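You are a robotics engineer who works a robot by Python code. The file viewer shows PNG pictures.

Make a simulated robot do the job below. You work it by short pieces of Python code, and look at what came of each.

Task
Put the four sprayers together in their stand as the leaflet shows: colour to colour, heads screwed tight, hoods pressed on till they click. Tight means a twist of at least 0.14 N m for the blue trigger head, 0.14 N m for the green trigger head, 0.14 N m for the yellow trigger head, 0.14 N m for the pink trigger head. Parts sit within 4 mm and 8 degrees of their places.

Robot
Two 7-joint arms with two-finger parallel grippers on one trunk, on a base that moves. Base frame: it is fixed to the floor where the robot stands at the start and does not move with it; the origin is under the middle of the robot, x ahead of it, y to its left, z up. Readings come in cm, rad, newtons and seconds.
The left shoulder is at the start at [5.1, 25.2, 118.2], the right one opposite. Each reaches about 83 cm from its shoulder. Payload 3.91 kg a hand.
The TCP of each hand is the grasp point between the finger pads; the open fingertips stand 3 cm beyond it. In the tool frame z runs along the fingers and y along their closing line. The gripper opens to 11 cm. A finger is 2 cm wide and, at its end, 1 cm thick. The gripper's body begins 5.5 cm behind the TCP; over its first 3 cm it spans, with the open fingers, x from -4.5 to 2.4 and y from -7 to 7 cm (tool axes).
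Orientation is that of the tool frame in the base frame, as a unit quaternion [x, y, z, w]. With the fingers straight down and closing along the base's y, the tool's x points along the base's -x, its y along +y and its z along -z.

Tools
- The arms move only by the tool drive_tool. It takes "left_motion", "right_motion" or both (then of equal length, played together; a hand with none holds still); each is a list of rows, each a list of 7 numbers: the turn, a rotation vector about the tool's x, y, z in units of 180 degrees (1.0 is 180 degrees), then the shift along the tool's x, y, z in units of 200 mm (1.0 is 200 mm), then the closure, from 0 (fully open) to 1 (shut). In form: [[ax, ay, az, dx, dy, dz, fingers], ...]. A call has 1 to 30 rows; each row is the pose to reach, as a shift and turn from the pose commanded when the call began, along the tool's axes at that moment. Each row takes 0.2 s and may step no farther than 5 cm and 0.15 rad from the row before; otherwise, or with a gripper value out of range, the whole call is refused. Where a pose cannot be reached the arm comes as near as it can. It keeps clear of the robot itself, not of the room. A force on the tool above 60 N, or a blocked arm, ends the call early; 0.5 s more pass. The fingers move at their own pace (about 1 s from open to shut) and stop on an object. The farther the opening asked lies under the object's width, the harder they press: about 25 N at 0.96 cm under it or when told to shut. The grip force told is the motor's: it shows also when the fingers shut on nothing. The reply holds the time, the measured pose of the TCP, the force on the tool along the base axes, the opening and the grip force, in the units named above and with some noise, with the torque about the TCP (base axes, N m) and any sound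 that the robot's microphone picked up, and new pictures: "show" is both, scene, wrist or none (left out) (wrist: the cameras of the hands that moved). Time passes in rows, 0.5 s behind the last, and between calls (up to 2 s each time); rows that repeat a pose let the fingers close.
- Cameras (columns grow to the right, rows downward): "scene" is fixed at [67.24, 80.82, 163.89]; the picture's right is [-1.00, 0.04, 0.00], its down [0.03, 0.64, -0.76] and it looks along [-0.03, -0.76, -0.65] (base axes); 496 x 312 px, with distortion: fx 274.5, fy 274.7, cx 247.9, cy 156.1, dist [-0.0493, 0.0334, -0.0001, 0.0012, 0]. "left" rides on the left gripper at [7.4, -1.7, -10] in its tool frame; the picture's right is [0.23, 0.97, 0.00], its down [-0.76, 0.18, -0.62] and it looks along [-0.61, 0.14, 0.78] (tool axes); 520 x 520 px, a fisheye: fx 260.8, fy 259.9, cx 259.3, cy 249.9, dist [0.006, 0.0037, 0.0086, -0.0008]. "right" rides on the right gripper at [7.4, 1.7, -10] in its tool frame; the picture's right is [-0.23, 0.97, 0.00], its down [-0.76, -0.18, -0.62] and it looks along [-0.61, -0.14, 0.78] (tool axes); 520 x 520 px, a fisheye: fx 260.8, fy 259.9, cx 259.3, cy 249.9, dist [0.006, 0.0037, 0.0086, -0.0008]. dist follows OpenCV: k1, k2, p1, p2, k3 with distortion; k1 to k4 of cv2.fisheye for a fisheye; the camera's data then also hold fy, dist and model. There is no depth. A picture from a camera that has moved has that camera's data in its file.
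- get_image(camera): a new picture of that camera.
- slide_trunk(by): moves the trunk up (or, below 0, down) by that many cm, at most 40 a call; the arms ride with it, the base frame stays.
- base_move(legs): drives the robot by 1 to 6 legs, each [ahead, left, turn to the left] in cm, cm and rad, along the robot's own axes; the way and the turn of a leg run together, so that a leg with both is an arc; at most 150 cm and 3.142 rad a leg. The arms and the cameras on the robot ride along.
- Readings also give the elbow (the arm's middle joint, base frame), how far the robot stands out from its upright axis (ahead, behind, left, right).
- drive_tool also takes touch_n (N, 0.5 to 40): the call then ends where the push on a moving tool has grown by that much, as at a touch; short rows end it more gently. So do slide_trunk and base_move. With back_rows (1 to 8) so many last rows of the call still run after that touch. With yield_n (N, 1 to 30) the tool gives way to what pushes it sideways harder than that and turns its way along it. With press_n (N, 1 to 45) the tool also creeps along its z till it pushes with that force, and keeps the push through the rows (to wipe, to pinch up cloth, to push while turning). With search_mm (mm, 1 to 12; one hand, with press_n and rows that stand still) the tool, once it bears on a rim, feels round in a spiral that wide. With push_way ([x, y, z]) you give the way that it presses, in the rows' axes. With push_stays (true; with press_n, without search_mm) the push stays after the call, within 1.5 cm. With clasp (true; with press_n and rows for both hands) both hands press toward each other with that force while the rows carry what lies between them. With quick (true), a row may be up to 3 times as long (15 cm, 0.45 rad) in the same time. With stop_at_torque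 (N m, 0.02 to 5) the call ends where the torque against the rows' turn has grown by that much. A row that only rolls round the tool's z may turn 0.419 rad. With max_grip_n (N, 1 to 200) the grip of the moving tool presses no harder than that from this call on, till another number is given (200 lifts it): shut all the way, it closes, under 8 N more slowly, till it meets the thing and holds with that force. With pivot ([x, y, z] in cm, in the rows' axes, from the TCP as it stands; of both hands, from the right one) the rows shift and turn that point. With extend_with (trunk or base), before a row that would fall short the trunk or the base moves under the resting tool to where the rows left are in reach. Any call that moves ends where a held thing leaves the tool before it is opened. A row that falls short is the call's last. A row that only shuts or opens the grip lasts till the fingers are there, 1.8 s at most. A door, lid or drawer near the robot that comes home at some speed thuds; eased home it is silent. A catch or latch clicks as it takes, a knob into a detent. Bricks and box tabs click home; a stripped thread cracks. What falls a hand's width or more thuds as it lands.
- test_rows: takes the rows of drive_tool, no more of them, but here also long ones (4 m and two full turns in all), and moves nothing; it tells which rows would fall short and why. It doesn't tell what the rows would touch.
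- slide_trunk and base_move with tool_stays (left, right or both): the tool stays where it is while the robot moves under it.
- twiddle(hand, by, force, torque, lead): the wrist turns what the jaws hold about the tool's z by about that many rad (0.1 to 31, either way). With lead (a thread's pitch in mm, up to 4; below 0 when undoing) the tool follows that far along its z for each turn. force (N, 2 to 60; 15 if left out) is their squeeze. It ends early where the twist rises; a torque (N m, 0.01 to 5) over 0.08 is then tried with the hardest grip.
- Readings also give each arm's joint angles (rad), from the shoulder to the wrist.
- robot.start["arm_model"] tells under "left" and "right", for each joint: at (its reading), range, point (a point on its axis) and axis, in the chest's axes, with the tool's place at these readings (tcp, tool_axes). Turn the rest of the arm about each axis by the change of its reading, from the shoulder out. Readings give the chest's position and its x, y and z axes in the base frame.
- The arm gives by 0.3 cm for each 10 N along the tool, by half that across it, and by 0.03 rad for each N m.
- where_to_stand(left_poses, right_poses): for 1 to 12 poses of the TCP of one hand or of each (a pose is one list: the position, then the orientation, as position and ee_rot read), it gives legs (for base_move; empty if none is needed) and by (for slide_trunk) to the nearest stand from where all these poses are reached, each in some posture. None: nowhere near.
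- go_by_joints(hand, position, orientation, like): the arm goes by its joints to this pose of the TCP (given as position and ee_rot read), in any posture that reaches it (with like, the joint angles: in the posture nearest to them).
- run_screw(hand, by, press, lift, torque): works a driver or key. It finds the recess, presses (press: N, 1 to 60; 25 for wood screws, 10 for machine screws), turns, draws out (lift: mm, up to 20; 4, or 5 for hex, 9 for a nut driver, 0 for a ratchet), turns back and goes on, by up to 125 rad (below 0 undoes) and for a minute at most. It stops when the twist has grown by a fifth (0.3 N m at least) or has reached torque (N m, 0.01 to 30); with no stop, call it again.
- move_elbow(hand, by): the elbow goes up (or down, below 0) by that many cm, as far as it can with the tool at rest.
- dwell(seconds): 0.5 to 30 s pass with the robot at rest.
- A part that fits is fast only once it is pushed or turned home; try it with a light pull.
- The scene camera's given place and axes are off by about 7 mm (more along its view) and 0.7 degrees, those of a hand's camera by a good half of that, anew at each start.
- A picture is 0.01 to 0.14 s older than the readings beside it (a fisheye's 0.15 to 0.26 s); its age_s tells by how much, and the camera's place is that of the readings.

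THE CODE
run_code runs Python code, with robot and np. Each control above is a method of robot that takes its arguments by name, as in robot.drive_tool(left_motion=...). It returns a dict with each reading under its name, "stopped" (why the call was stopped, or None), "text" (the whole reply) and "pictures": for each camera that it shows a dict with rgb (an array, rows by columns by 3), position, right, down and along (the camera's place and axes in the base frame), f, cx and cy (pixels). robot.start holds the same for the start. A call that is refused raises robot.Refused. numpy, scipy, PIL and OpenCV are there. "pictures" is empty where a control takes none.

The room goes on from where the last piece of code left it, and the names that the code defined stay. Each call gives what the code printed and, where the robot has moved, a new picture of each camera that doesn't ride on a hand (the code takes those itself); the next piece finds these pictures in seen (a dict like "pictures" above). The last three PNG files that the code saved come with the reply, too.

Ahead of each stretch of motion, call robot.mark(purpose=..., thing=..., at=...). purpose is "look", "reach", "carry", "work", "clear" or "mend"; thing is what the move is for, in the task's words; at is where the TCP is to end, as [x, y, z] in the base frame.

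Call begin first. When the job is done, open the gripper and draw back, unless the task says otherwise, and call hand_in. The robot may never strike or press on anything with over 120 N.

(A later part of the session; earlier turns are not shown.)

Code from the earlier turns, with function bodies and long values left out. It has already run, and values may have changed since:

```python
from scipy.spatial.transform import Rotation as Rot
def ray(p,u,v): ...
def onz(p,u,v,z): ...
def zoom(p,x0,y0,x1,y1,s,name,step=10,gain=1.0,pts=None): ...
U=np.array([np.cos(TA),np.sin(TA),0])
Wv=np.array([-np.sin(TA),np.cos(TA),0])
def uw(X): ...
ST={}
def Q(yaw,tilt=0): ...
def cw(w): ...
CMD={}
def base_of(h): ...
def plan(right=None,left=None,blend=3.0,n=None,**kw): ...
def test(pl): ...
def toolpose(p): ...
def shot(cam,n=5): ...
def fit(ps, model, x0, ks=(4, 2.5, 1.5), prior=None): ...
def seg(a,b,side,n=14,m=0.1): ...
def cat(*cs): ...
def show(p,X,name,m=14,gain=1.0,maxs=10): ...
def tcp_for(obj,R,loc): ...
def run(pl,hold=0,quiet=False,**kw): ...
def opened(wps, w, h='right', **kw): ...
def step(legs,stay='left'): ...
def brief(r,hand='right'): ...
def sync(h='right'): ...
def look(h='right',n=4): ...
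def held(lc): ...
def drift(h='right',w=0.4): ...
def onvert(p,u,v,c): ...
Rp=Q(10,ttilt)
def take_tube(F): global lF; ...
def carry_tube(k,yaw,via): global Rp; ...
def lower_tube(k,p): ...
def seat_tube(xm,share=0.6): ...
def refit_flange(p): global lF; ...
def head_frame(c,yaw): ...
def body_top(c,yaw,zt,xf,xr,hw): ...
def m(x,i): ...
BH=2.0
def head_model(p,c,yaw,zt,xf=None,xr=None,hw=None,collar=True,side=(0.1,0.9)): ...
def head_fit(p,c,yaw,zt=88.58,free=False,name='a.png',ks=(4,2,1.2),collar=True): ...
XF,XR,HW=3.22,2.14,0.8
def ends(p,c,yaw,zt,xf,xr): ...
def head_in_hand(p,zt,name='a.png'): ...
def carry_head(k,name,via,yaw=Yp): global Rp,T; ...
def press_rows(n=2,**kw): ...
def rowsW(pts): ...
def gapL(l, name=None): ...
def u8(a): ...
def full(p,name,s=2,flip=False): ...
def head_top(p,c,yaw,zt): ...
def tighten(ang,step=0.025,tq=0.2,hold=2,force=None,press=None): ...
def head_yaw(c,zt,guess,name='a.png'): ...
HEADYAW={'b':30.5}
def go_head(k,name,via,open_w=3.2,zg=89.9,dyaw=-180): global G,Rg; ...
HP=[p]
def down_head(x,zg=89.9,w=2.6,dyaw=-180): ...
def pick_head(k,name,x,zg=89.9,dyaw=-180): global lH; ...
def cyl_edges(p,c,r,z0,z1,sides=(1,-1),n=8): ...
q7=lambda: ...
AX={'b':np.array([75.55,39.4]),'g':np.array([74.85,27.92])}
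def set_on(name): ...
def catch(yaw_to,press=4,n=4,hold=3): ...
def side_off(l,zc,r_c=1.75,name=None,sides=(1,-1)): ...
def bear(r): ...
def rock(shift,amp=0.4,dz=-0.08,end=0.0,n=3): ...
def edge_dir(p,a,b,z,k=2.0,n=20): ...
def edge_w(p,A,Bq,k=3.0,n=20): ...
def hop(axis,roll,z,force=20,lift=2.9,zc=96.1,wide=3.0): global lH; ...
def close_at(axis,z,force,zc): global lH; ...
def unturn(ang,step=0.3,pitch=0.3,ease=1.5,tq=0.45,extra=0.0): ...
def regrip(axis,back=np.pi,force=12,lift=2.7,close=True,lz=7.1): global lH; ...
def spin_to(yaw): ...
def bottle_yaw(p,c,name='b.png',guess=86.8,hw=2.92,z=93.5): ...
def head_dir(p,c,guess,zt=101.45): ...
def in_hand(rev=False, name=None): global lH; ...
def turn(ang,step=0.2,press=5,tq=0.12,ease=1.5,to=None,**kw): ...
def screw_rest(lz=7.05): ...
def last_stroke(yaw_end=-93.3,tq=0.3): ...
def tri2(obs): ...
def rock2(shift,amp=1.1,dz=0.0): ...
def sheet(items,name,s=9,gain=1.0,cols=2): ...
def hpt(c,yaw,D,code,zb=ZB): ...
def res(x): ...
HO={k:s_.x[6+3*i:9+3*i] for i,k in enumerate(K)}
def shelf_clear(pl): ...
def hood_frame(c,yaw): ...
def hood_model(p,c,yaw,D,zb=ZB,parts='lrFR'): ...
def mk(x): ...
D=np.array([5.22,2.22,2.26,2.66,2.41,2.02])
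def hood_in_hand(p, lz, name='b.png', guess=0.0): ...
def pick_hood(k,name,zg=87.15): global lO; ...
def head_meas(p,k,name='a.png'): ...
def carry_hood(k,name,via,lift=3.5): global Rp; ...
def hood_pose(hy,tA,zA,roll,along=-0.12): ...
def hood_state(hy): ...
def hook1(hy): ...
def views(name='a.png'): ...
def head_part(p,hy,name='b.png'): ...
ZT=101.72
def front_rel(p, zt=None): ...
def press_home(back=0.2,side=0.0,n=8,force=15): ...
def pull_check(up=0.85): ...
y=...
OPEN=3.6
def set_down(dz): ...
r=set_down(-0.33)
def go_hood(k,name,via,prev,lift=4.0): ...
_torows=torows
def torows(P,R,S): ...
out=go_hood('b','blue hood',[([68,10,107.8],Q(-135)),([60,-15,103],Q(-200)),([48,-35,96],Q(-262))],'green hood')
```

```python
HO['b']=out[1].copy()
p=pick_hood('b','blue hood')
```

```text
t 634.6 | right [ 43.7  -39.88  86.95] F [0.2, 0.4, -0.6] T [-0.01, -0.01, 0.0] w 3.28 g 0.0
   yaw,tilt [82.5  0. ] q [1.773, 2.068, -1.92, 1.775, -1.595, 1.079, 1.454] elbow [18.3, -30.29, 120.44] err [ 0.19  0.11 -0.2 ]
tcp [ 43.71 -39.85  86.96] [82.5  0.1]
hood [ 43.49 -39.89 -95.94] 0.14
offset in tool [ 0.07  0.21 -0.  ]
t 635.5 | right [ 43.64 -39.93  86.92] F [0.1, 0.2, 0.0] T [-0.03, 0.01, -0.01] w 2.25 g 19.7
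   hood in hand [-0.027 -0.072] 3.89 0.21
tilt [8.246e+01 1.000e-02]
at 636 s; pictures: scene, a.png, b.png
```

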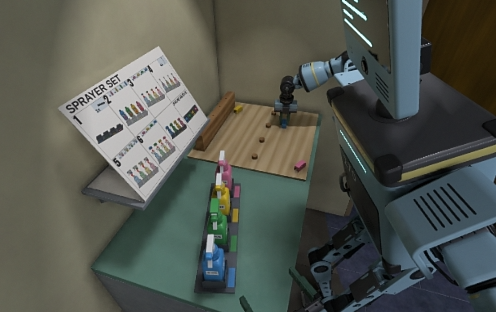

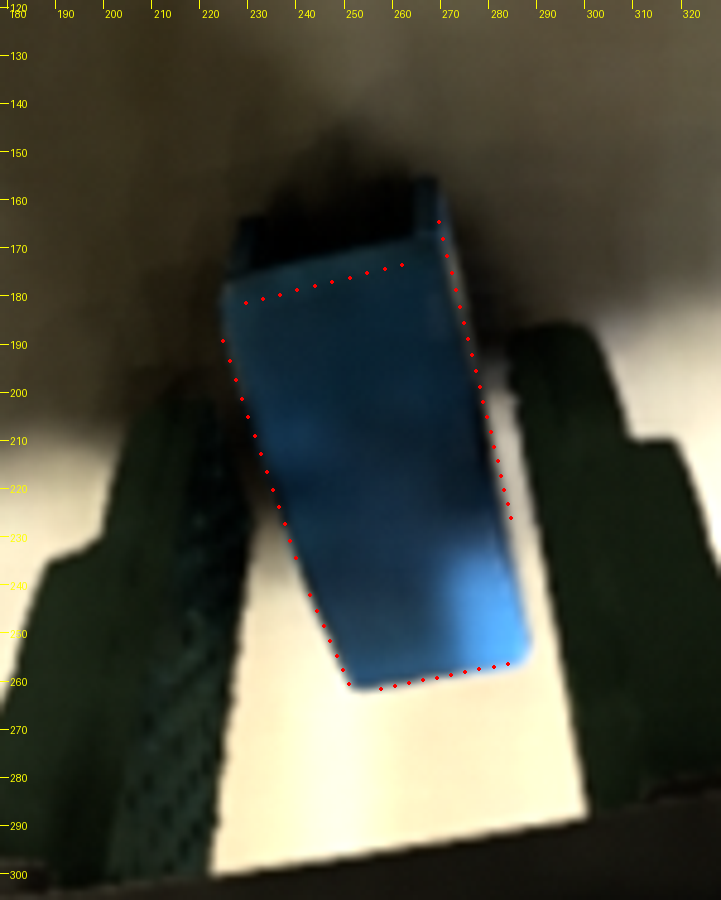

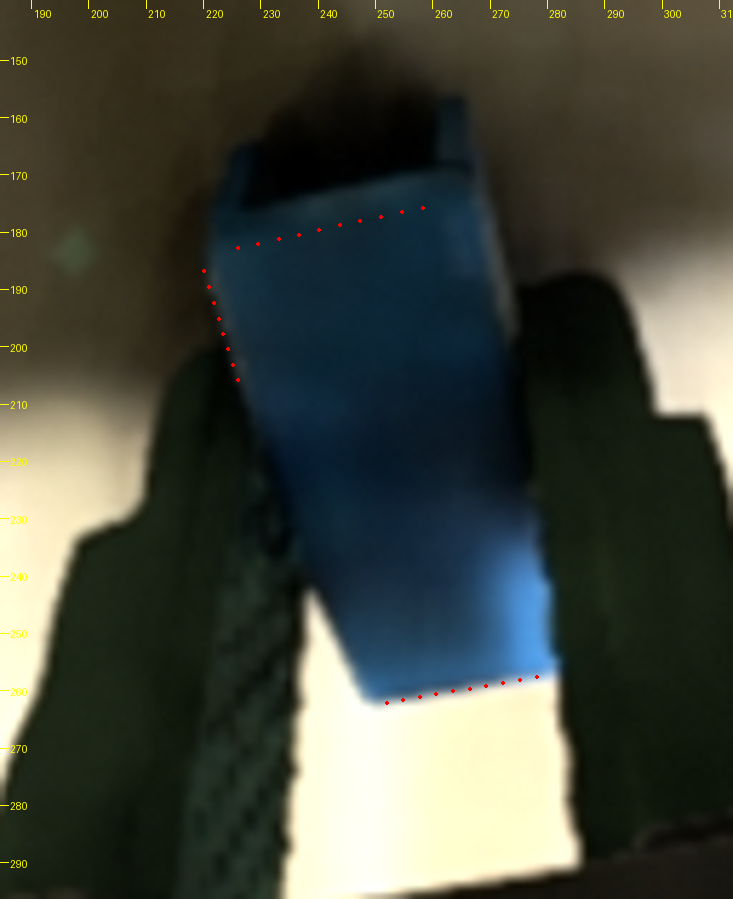

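```python
lO=np.array([-0.04,-0.02,3.88])
def carry_hood(k,name,via,lift=3.5,pre=(-1.5,-5,0.6)):
    global Rp
    drift(w=0.3); P,R=CMD['right']; Rp=Q(HEADYAW[k]-180); f,s=hood_frame(0,HEADYAW[k])
    C=np.r_[AX[k],0]; T=tcp_for(C+[0,0,ZT],Rp,lO); H=T+Rp.apply([-0.8,-3.9,0])+[0,0,0.9]
    pl=plan(right=[(P+[0,0,lift],R)]+via+[(H+np.array(pre),Rp),(H,Rp)],blend=3,ease=2.0); t=test(pl); cl=shelf_clear(pl); print('clear',cl)
    if 'every row' not in t['text'] or cl[0]<1.2: return None
    robot.mark(purpose='carry',thing=name,at=list(T-[0,0,1.8]))
    n=len(pl['right'][0]); r=run(pl,hold=2 if (n<=28 or n>30) else 30-n); p=look(n=8); y=head_meas(p,k); hood_in_hand(p,lO[2],name=None,guess=lO[0]); zoom(p,170,80,390,300,4.5,'b.png',step=20)
    return p,y
res_=carry_hood('b','blue hood',[([50,-33,96],Q(-250)),([60,-14,105],Q(-195)),([67.5,14,107.6],Q(-130))])
```

```text
28 rows: every row is in reach
clear [10.5 22.1]
t 641.7 | right [ 71.41  39.5  106.31] F [0.6, -0.2, 0.0] T [-0.01, -0.02, 0.02] w 2.25 g 19.3
   yaw,tilt [-91.9   0. ] q [1.972, -0.143, -1.442, 1.157, -1.581, 1.702, -0.183] elbow [61.86, 10.29, 121.37] err [-0.28  0.62 -0.19]
Traceback (most recent call last):
  File "code198", line 9, in carry_hood
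    n=len(pl['right'][0]); r=run(pl,hold=2 if (n<=28 or n>30) else 30-n); p=look(n=8); y=head_meas(p,k); hood_in_hand(p,lO[2],name=None,guess=lO[0]); zoom(p,170,80,390,300,4.5,'b.png',step=20)
                                                                                         ~~~~~~~~~^^^^^
  File "code181", line 11, in head_meas
    y,e=fit(p,lambda y,i:m(np.r_[y,ZT],i),[c[0],c[1],yw],ks=(5,2.5,1.3)); y2,e2=fit(p,m,[*y,ZT],ks=(1.5,1.2))
        ~~~^^^^^^^^^^^^^^^^^^^^^^^^^^^^^^^^^^^^^^^^^^^^^^^^^^^^^^^^^^^^^
  File "code19", line 25, in fit
    s=least_squares(res,x,loss='cauchy',f_scale=0.4); x=s.x
  File "code19", line 23, in res
    o=[((proj(p,model(x,i)[0])-e)*n).sum(1)*np.minimum(1,g/15) for i,(p,(e,n,g)) in enumerate(zip(ps,E))]
         ~~~~~~~~~~~~~~~~~~~~~^~
ValueError: operands could not be broadcast together with shapes (60,2) (50,2)
at 642 s; pictures: scene
```

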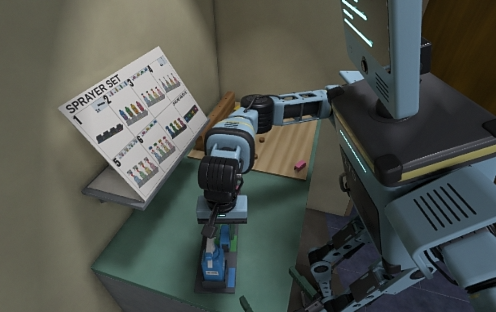

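```python
def head_meas(p,k,name='a.png'):
    c=AX[k]; yw=HEADYAW[k]
    def m(y,i):
        O,f,s,z=head_frame(y[:2],y[2]); zt=y[3]
        return cat(seg(O+XF*f+HW*s+(zt-BH)*z,O-XR*f+HW*s+(zt-BH)*z,s,12),seg(O+XF*f-HW*s+zt*z,O-XR*f-HW*s+zt*z,-s,20),seg(O+XF*f-HW*s+zt*z,O+XF*f+HW*s+zt*z,f,10,.2),seg(O-XR*f-HW*s+zt*z,O-XR*f+HW*s+zt*z,-f,10,.2))
    y,e=fit(p,lambda y,i:m(np.r_[y,ZT],i),[c[0],c[1],yw],ks=(4,2.5,1.3),prior=lambda y:[(y[2]-yw)*0.2]); y2,e2=fit(p,m,[*y,ZT],ks=(1.5,1.2))
    print('head',y.round(3),round(e,2),'free z',y2.round(3),round(e2,2))
    if name: show(p,np.vstack([m(np.r_[y,ZT],0)[0]]),name,m=30)
    return y,y2
p=look(n=8); zoom(p,170,80,390,300,4.5,'b.png',step=20); y,y2=head_meas(p,'b'); hood_in_hand(p,lO[2],name=None,guess=lO[0])
```

```text
head [75.555 39.582 88.555] 0.19 free z [ 75.543  39.602  88.655 101.783] 0.18
   hood in hand [-0.038 -0.028] 3.88 0.15
at 642 s; pictures: b.png, a.png
```

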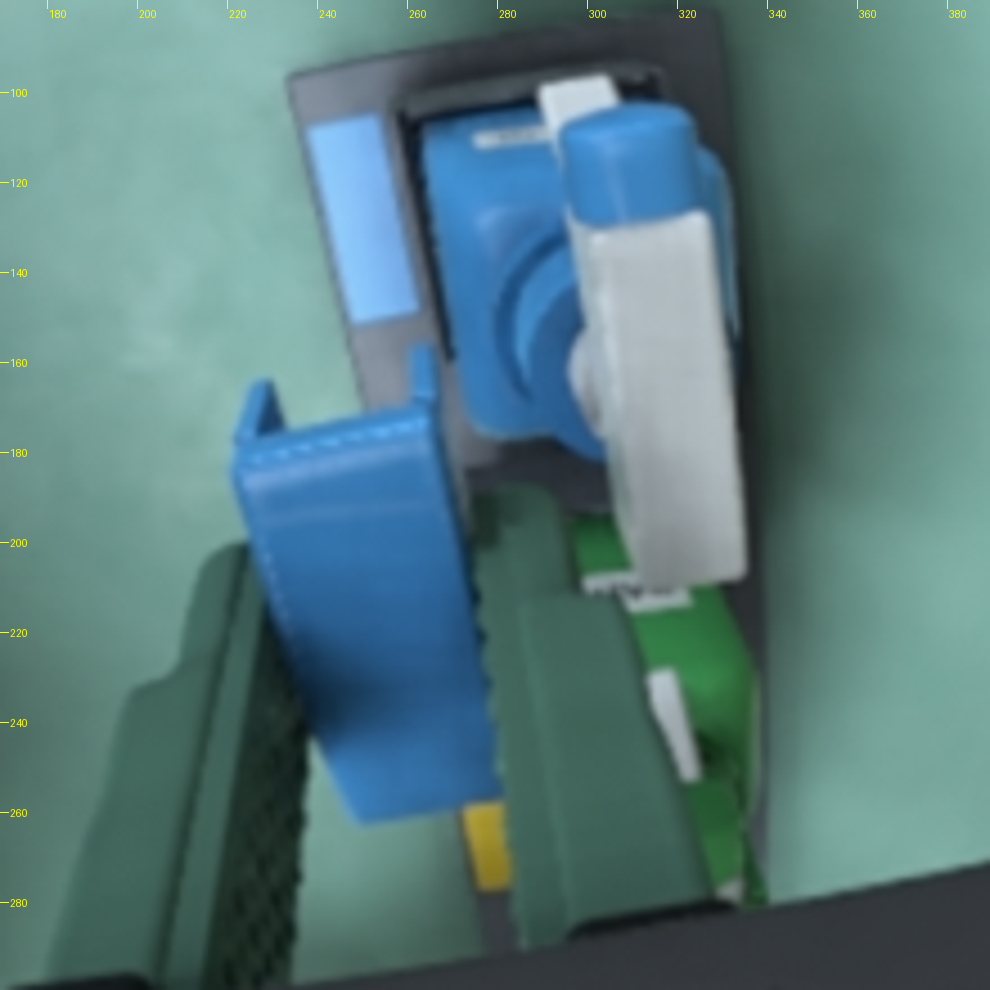

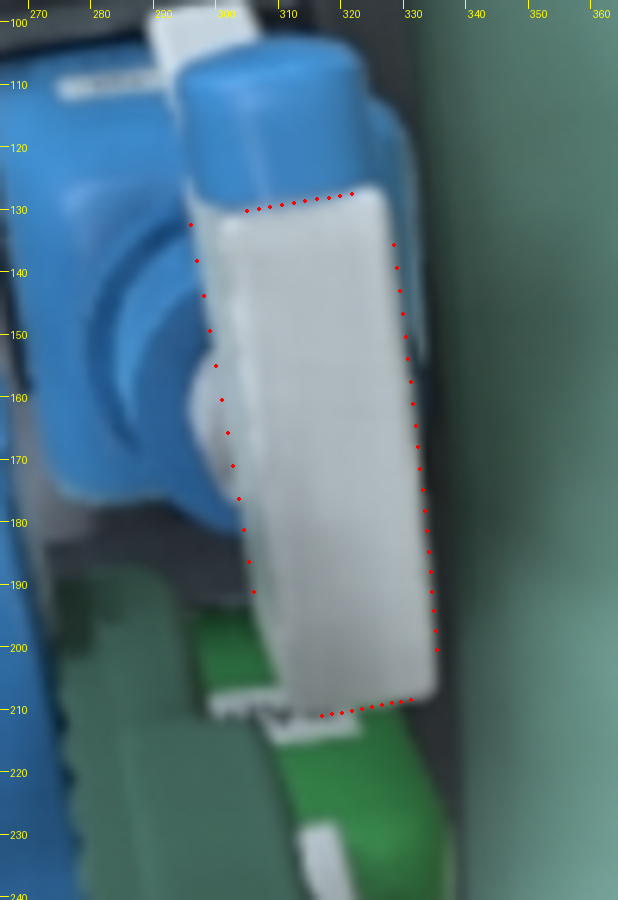

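```python
hy=np.array([y[0],y[1],88.4])
def over_head():
    sync()
    pl=plan(right=[hood_pose(hy,-1.6,0.65,0,along=-0.35),hood_pose(hy,-0.83,0.35,0,along=-0.33)],v=1.4,ease=1.5,blend=0.5)
    r=run(pl,hold=2); st=hood_state(hy); return st
def lineup(p,st,name='b.png'):
    # head's side edges on its free front stretch, against the channel's middle
    P,R=toolpose(p); f,s=hood_frame(0,hy[2]); C=P+R.apply(lO); C[2]=ZT; x0=(np.r_[hy[:2],ZT]-C)@f
    def m(y,i):
        O=C+y[0]*s+y[2]*f
        return cat(seg(O+(XF-0.1)*f+y[1]*s,O+(XF-1.0)*f+y[1]*s,s,10,.02),seg(O+(XF-0.1)*f-y[1]*s,O+(XF-1.0)*f-y[1]*s,-s,10,.02),seg(O+XF*f-0.6*s,O+XF*f+0.6*s,f,8,.05))
    y,e=fit(p,m,[(np.r_[hy[:2],ZT]-C)@s,0.8,x0],ks=(2.5,1.5,1.2)); print('   head is left of the hood by',y[0].round(3),'half width',y[1].round(3),'ahead by',y[2].round(3),round(e,2))
    tips=np.array([P+R.apply(lO+[2.72,t,0]) for t in(-1.15,-0.9,0.9,1.15)])
    if name: show(p,np.vstack([m(y,0)[0],tips]),name,m=14,gain=1.2,maxs=14)
    return y
st=over_head(); l,p=views(); yl=lineup(p,st)
```

```text
t 643.2 | right [ 75.79  39.2  105.97] F [-0.3, 0.5, 1.0] T [0.01, -0.01, 0.01] w 2.25 g 19.5
   yaw,tilt [-91.5  -0.1] q [1.979, -0.202, -1.452, 0.92, -1.595, 1.689, -0.368] elbow [61.35, 12.22, 121.34] err [ 0.22 -0.09  0.02]
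   along, tA, zA, zB, dyaw, pitch [-0.45 -0.58  0.38  0.37  0.04 -0.05]
   head is left of the hood by 0.284 half width 0.73 ahead by 0.352 0.18
at 643 s; pictures: scene, a.png, b.png
```

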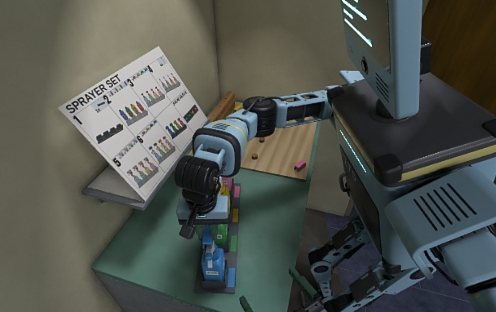

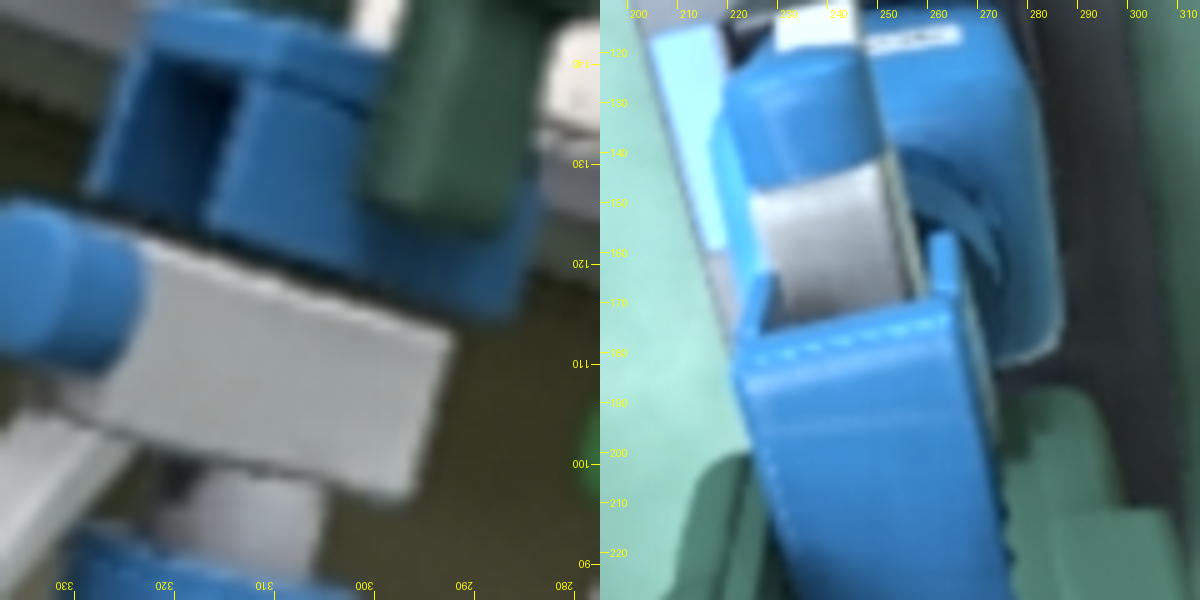

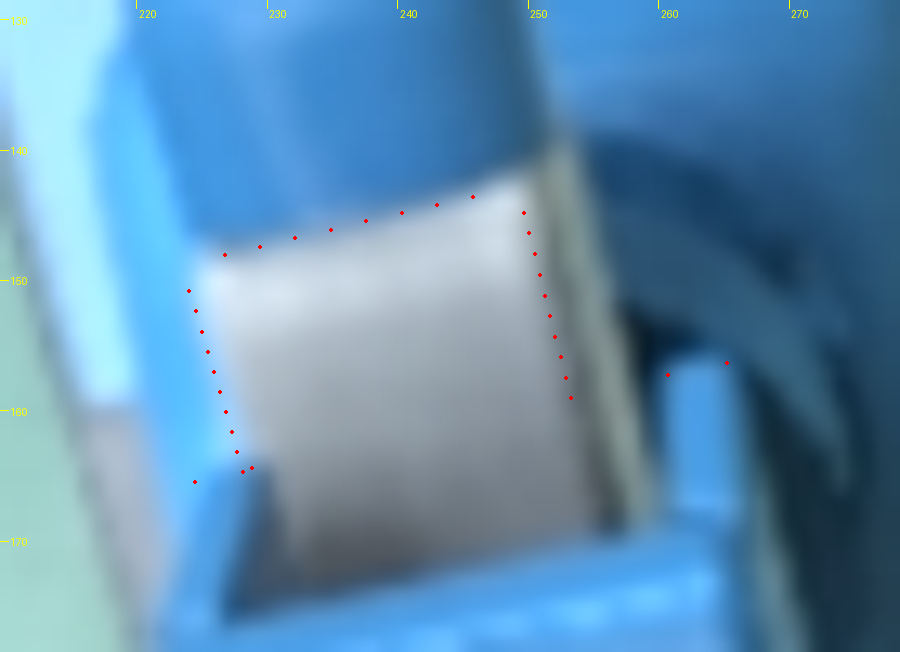

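```python
def drop_in(tol=0.07,tries=2):
    for i in range(tries):
        st=hood_state(hy) if i==0 else st
        if abs(st[1]+0.83)<=tol: break
        sync(); r=run(plan(right=[hood_pose(hy,-0.83,0.25,0,along=-0.33)],v=0.3,ease=1),hold=1,quiet=True); st=hood_state(hy)
    sync(); r=run(plan(right=[hood_pose(hy,-0.83 if abs(st[1]+0.83)>tol else st[1],0.1,0,along=-0.33),hood_pose(hy,-0.83 if abs(st[1]+0.83)>tol else st[1],-1.0,0,along=-0.33)],v=0.4,ease=1,blend=0.05),touch_n=3.5); return r,hood_state(hy)
r,st=drop_in(); l,p=views()
```

```text
along, tA, zA, zB, dyaw, pitch [-0.45 -0.58  0.38  0.37  0.04 -0.05]
   along, tA, zA, zB, dyaw, pitch [-0.35 -0.81  0.39  0.38  0.11 -0.02]
t 645.3 | right [ 75.52  39.21 105.78] F [0.2, 0.3, 1.1] T [0.04, 0.03, -0.02] w 2.25 g 19.4
   >> stopped in row 4 (right hand): the force on the tool changed by as much as was asked; the commanded pose now lies on the row's line, as far along as the tool got
   yaw,tilt [-91.5  -0.1] q [1.974, -0.197, -1.454, 0.934, -1.595, 1.686, -0.36] elbow [61.52, 12.27, 121.23] err [-0.07 -0.08  1.18]
   cmd now [ 75.59  39.28 105.75] [-91.6   0. ]
   along, tA, zA, zB, dyaw, pitch [-0.48 -0.8   0.11  0.11  0.09 -0.02]
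at 645 s; pictures: scene, a.png
```

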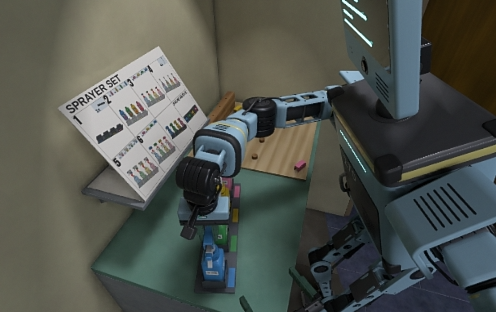

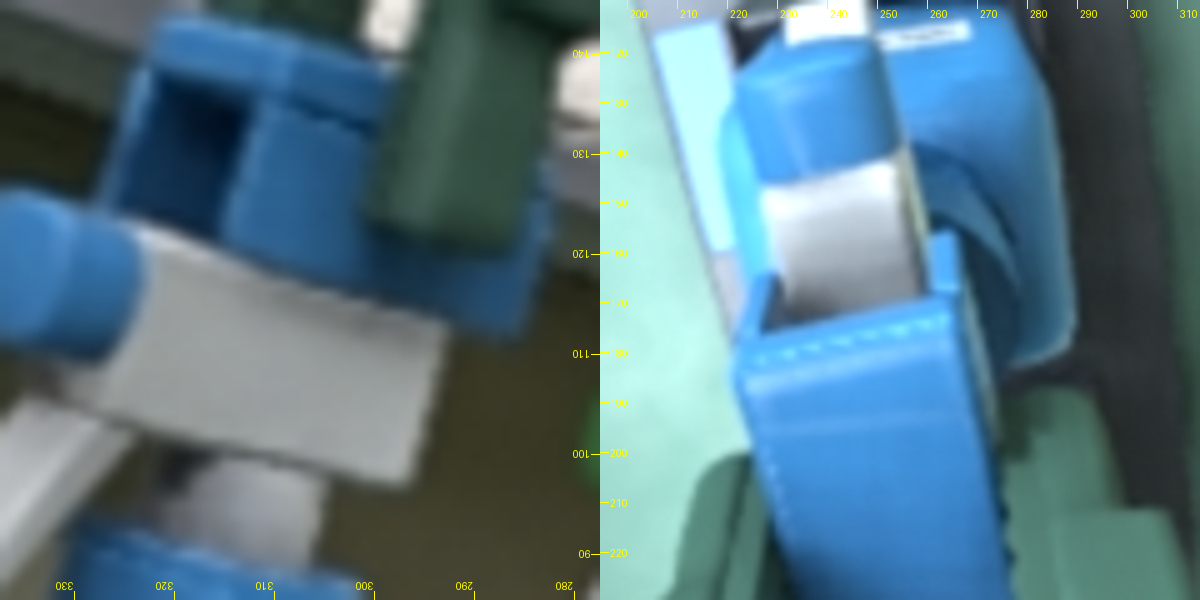

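```python
ZT=101.8; p=look(n=12); yl=lineup(p,st,name='b.png'); zoom(p,220,140,272,180,20,'a.png',gain=1.0,step=5)
```

```text
head is left of the hood by -0.033 half width 0.872 ahead by 0.468 0.13
at 645 s; pictures: b.png, a.png
```

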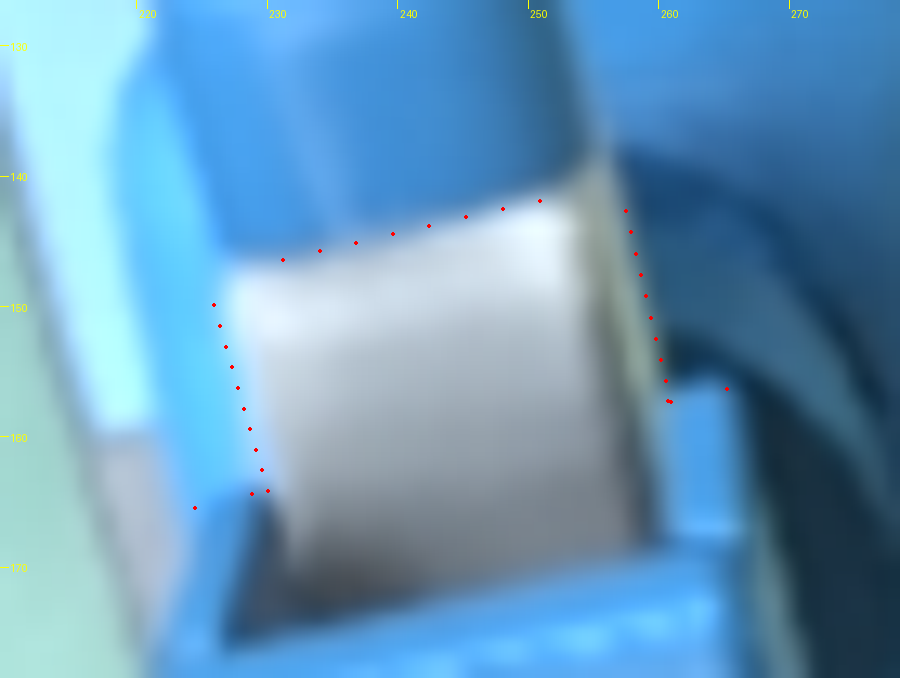

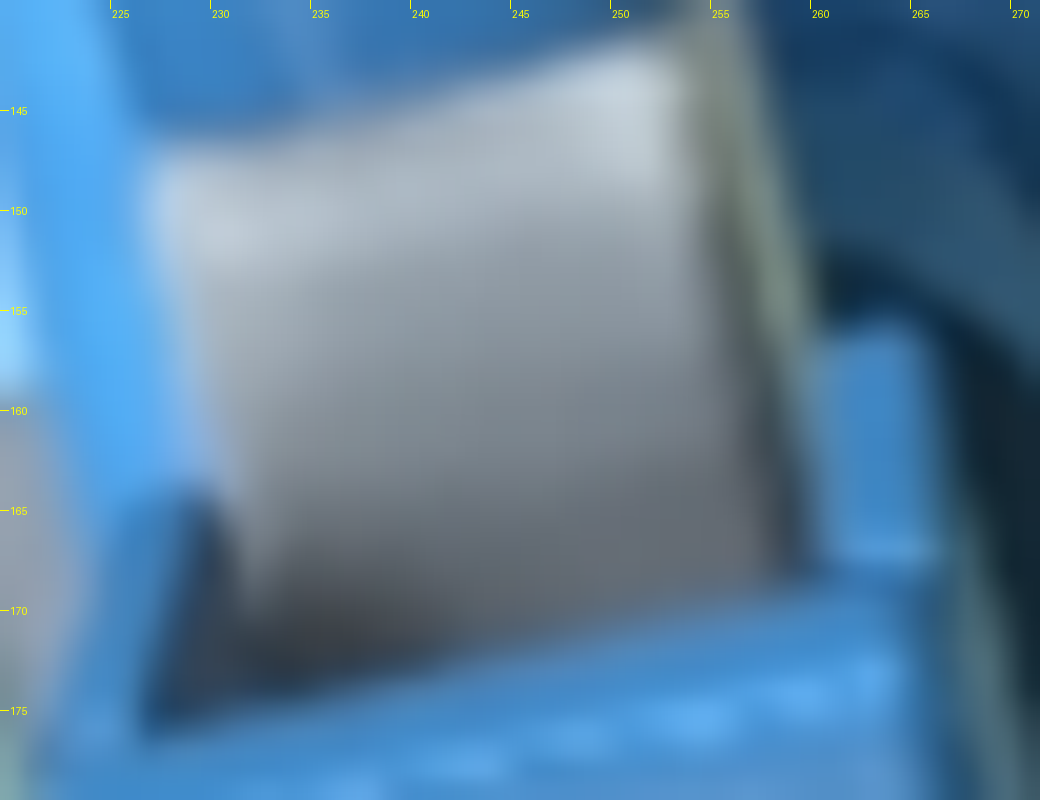

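```python
ZT=101.82
def hook_in(first=[],along=-0.33):
    sync()
    w=first+[hood_pose(hy,-1.3,-0.12,13,along),hood_pose(hy,-0.78,-0.17,13,along)]
    r=run(plan(right=w,v=0.5,w=0.08,ease=1,blend=0.15),hold=1,quiet=True); brief(r); st=hood_state(hy); return r,st
def level_in(along=-0.33):
    sync()
    r=run(plan(right=[hood_pose(hy,-0.77,-0.25,6.5,along),hood_pose(hy,-0.8,-0.35,0,along),hood_pose(hy,-0.83,-0.9,0,along),hood_pose(hy,-0.83,-1.2,0,0.12)],v=0.4,w=0.06,ease=1,blend=0.1),touch_n=5); return r,hood_state(hy)
r,st=hook_in([hood_pose(hy,-1.15,0.12,6,-0.33)]); l,p=views()
```

```text
t 647.0 | right [ 74.73  39.42 105.36] F [0.1, 0.5, -0.7] T [0.0, 0.04, -0.01] w 2.25 g 19.2
   along, tA, zA, zB, dyaw, pitch [-0.27 -0.76 -0.39 -0.02 -0.14  0.24]
at 647 s; pictures: scene, a.png
```

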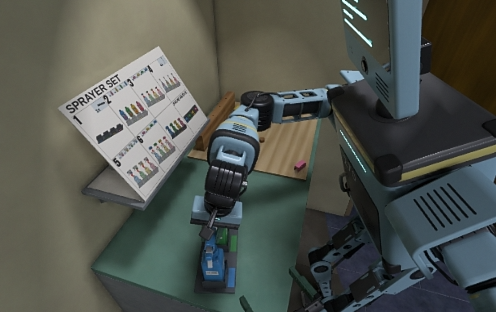

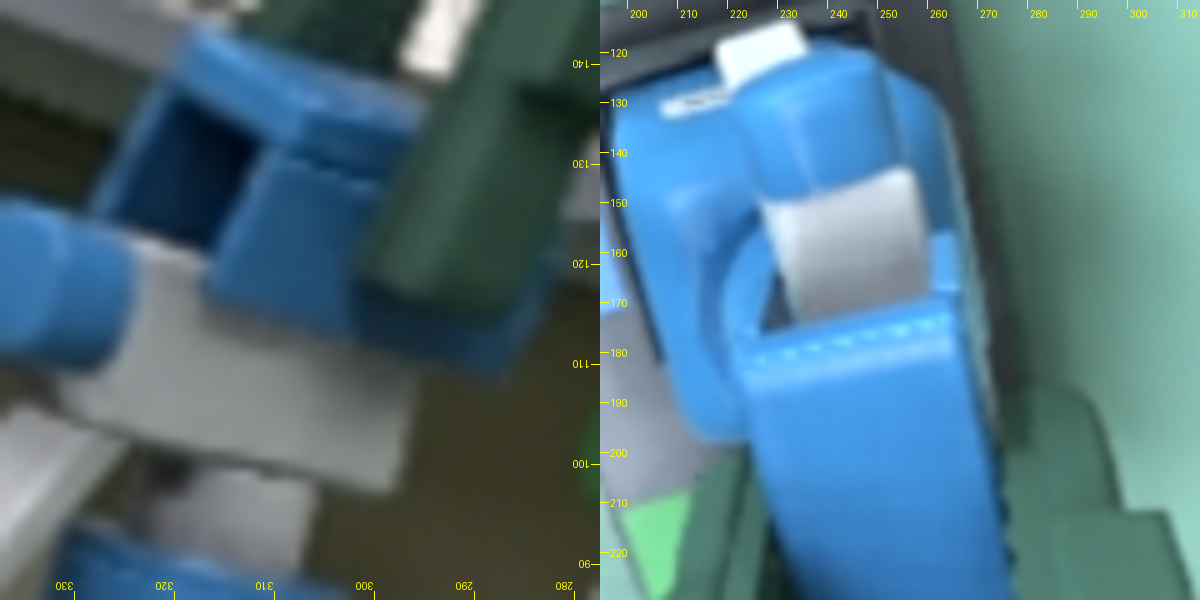

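```python
robot.mark(purpose='work',thing='blue hood',at=list(hood_pose(hy,-0.83,-1.85,0,0.05)[0]))
r,st=level_in(); l,p=views(); a1=front_rel(p)
```

```text
t 649.1 | right [ 75.64  39.82 104.43] F [0.1, -0.3, 0.6] T [-0.01, -0.03, -0.04] w 2.25 g 19.8
   yaw,tilt [-91.8   0.1] q [1.958, -0.22, -1.47, 0.908, -1.604, 1.665, -0.361] elbow [61.17, 12.82, 120.77] err [ 0.06  0.08 -0.07]
   along, tA, zA, zB, dyaw, pitch [ 0.25 -0.86 -1.22 -1.23 -0.11 -0.07]
   head front is 3.091 ahead of the hood centre (score 0.50)
at 649 s; pictures: scene, a.png
```

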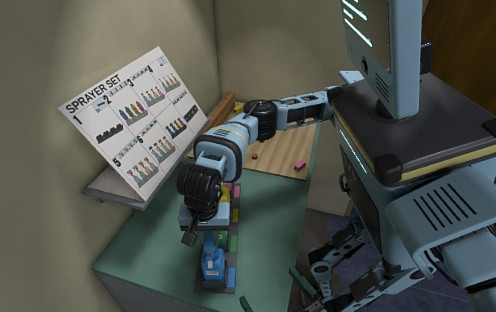

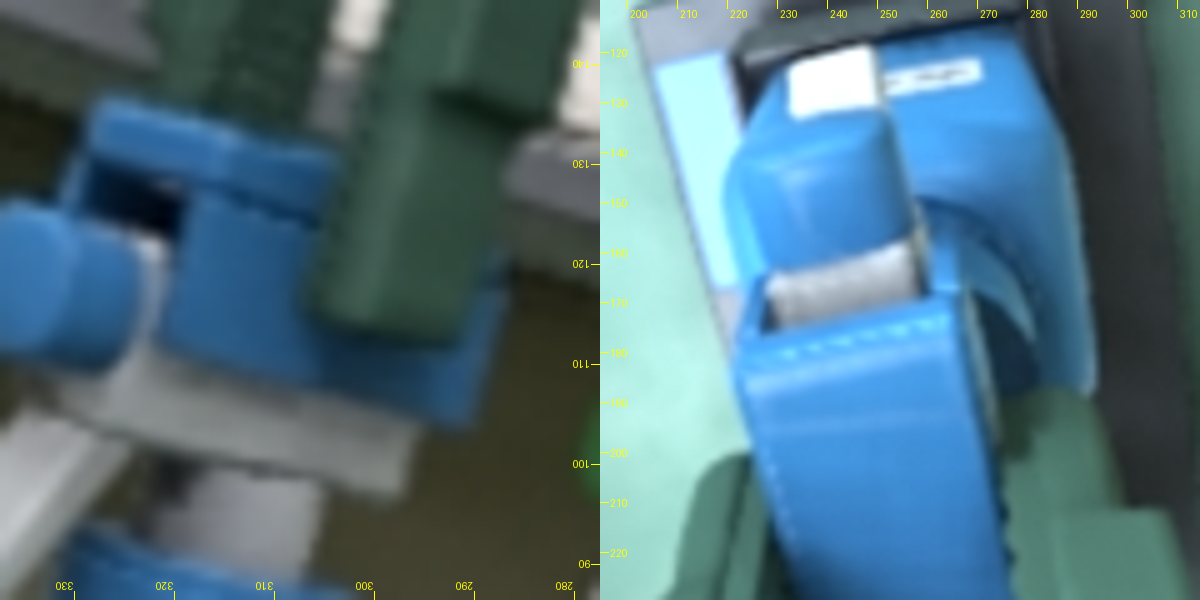

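```python
r=press_home(0.1,0.0)
l,p=views('b.png')
if 'snap' in r['text'] or 'click' in r['text']: st=pull_check()
```

```text
t 651.1 | right [ 75.53  39.81 103.81] F [0.5, 0.8, 16.0] T [-0.07, 0.03, -0.02] w 2.25 g 19.1
   >> heard: snap
   along, tA, zA, zB, dyaw, pitch [ 0.03 -0.79 -1.92 -1.92 -0.15  0.03]
['heard: snap']
   head front is 3.124 ahead of the hood centre (score 0.49)
t 652.3 | right [ 75.5   39.85 104.01] F [-0.1, 0.2, -1.3] T [-0.02, 0.02, 0.01] w 2.25 g 19.6
   yaw,tilt [-91.6   0.1] q [1.951, -0.218, -1.477, 0.913, -1.607, 1.658, -0.36] elbow [60.95, 12.79, 120.5] err [-0.11  0.21 -0.62]
   along, tA, zA, zB, dyaw, pitch [ 0.21 -0.8  -1.8  -1.8  -0.02 -0.17]
   mean force [0.35, -0.34, -0.77]
   head front is 3.133 ahead of the hood centre (score 0.49)
at 652 s; pictures: scene, b.png, a.png
```

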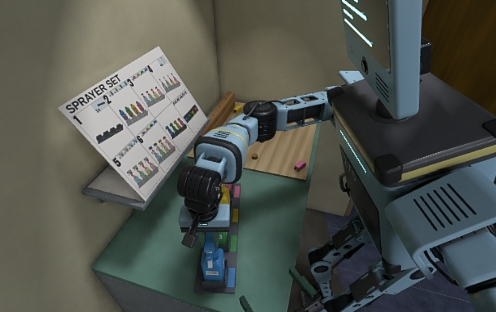

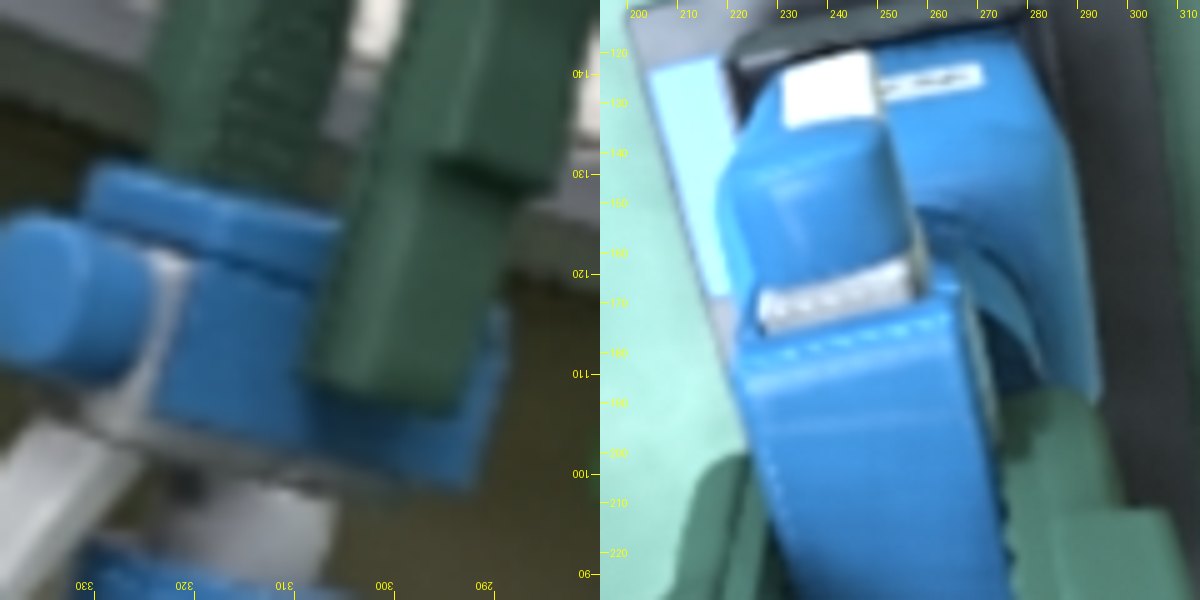

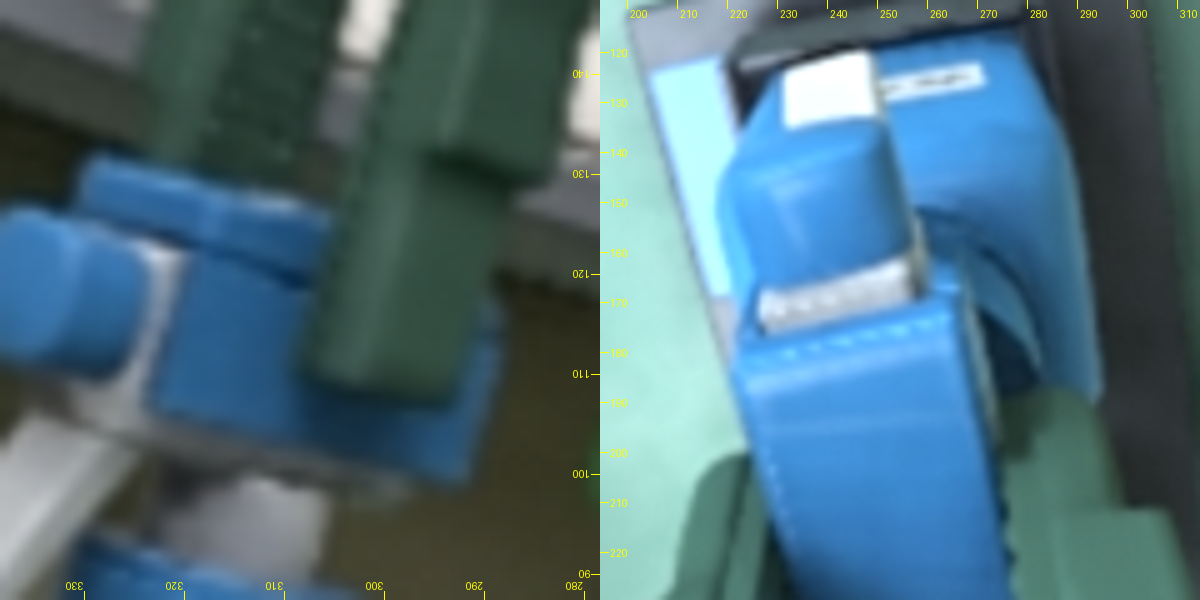

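```python
def pz(P,R): return [*map(float,P),*map(float,R.as_quat())]
def poses(k):
    Rg=Q(HO[k][2]-180); G=np.r_[HO[k][:2],87.3]; Rp=Q(HEADYAW[k]-180); T=np.r_[AX[k],103.6]
    return [pz(G,Rg),pz(G+[0,0,6],Rg),pz(T,Rp),pz(T+[-1,0,2],Rp*Rot.from_rotvec([-0.25,0,0])),pz(T+[-4,0,3],Rp)]
for ks in('y','p','yp'):
    o=robot.where_to_stand(right_poses=sum([poses(k) for k in ks],[])); print(ks,o['text'] if isinstance(o,dict) else o)
print(uw(np.r_[HO['y'][:2],0]),uw(np.r_[HO['p'][:2],0]),U,Wv,ST['robot x, y, heading'],ST['stands out'],ST['chest position'])
for nm,(u_,v_),z in(('rack foot end',(458.7,243.5),83.2),('rack foot mid',(472,185),83.2)):
    X=np.array(onz(HP[0],u_,v_,z)).ravel(); print(nm,X.round(1),np.round(uw(X),1))
zoom(HP[0],410,130,520,310,6,'a.png'); s=shot('scene'); zoom(s,185,85,330,185,8,'b.png')
```

```text
y legs: [[-7.5, -15.0, 0.0], [0.0, 0.0, 0.262]]
by: -10.0
p legs: [[0.0, 15.0, 0.0]]
by: 0.0
yp legs: None
by: None
[ 81.9 -30.6   0. ] [41.4  6.8  0. ] [ 0.94551858 -0.32556815  0.        ] [0.32556815 0.94551858 0.        ] [23.79, 25.87, 0.053] [58.0, 28.0, 65.1, 31.8] [26.81, 26.01, 120.07]
rack foot end [ 69.2 -61.8  83.2] [ 85.5 -35.9  83.2]
rack foot mid [ 72.  -53.4  83.2] [ 85.5 -27.1  83.2]
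at 652 s; pictures: scene, a.png, b.png
```

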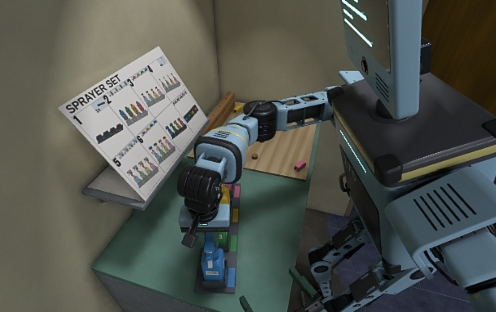

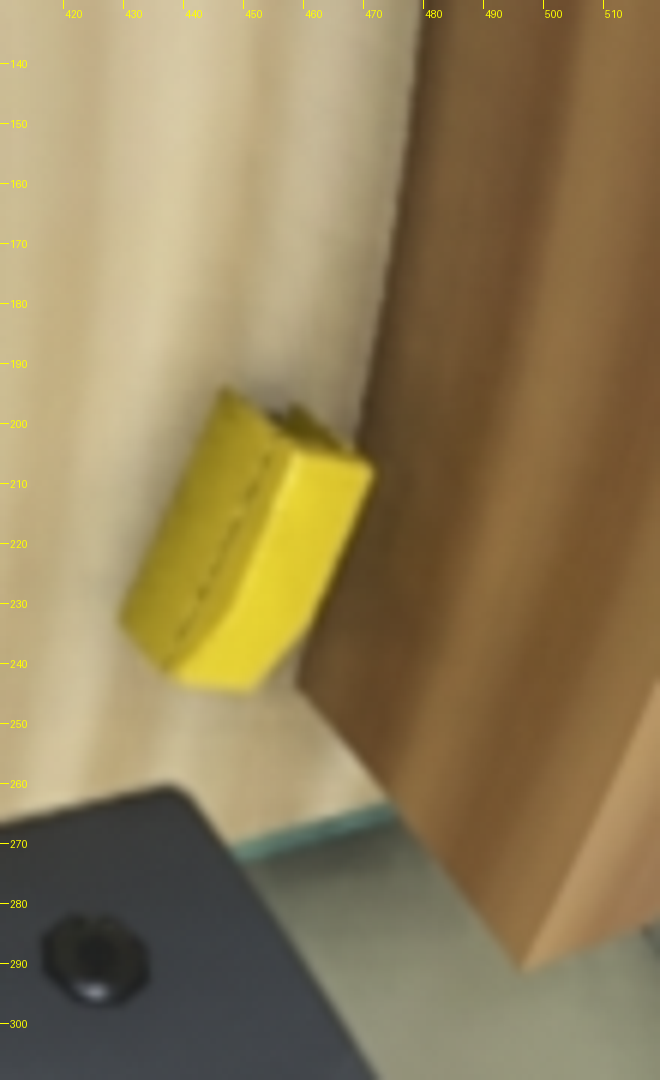

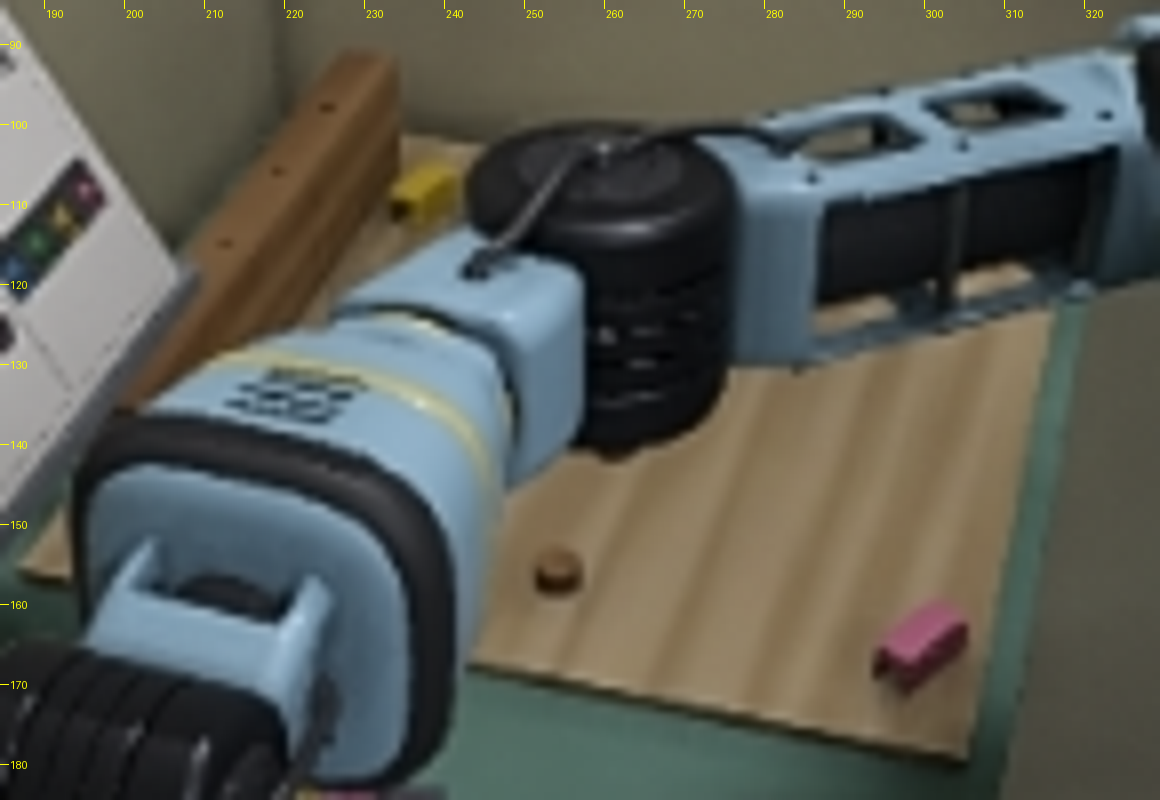

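```python
print('rack top',[np.round(np.array(onvert(HP[0],496.5,291.5,[69.2,-61.8])),1)] if True else 0) if False else None
d=np.array(ray(HP[0],496.5,291.5)).ravel()[-3:]; o=np.array(HP[0]['position']); t=(85.5-o[:2]@U[:2])/(d[:2]@U[:2]); X=o+t*d; print('rack top corner',X.round(1),np.round(uw(X),1))
P,R=sync(); Rg=Q(HO['y'][2]-180)
pl=opened([(P+[0,0,4.0],R),([68.5,18,108],Q(-100)),([66,-12,106],Q(-115)),([69,-43.5,99],Rg,cw(3.4))],OPEN,blend=3,ease=2.5)
pl['right'][0][0]-=[0,0,0.1]
t=test(pl); print(shelf_clear(pl))
if 'every row' in t['text']:
    robot.mark(purpose='clear',thing='blue hood',at=list(P+[0,0,4])); robot.mark(purpose='reach',thing='yellow hood',at=[*HO['y'][:2],87.4])
    r=run(pl)
    r=step([[-4.8,-9.9,0.0]],stay=None)
    p=look(n=8); HP.append(p); full(p,'c.png')
```

```text
rack top corner [ 69.2 -61.7  92.3] [ 85.5 -35.8  92.3]
25 rows: every row is in reach
[ 5.9 12.1]
t 657.8 | right [ 68.63 -43.77  98.97] F [0.7, -0.4, -0.7] T [-0.02, 0.0, -0.01] w 3.43 g 0.0
   yaw,tilt [-127.3   -0.3] q [1.777, 1.389, -1.419, 1.005, -1.592, 1.553, -1.251] elbow [40.59, -30.84, 118.28] err [-0.37 -0.27 -0.03]
t 659.6 | right [ 64.47 -53.78  98.9 ] F [0.7, 0.4, 0.3] T [0.01, -0.03, 0.03] w 3.43 g 0.1
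base [19.99  15.81   0.048] [13.8 21.5  0. ] left [56.83, 45.76, 107.15] [-0.293, 1.312, 0.429, 2.203, 2.773, -0.623, -1.562] cmd {'right': array([ 64.85, -53.79,  99.  ])}
at 660 s; pictures: scene, c.png
```

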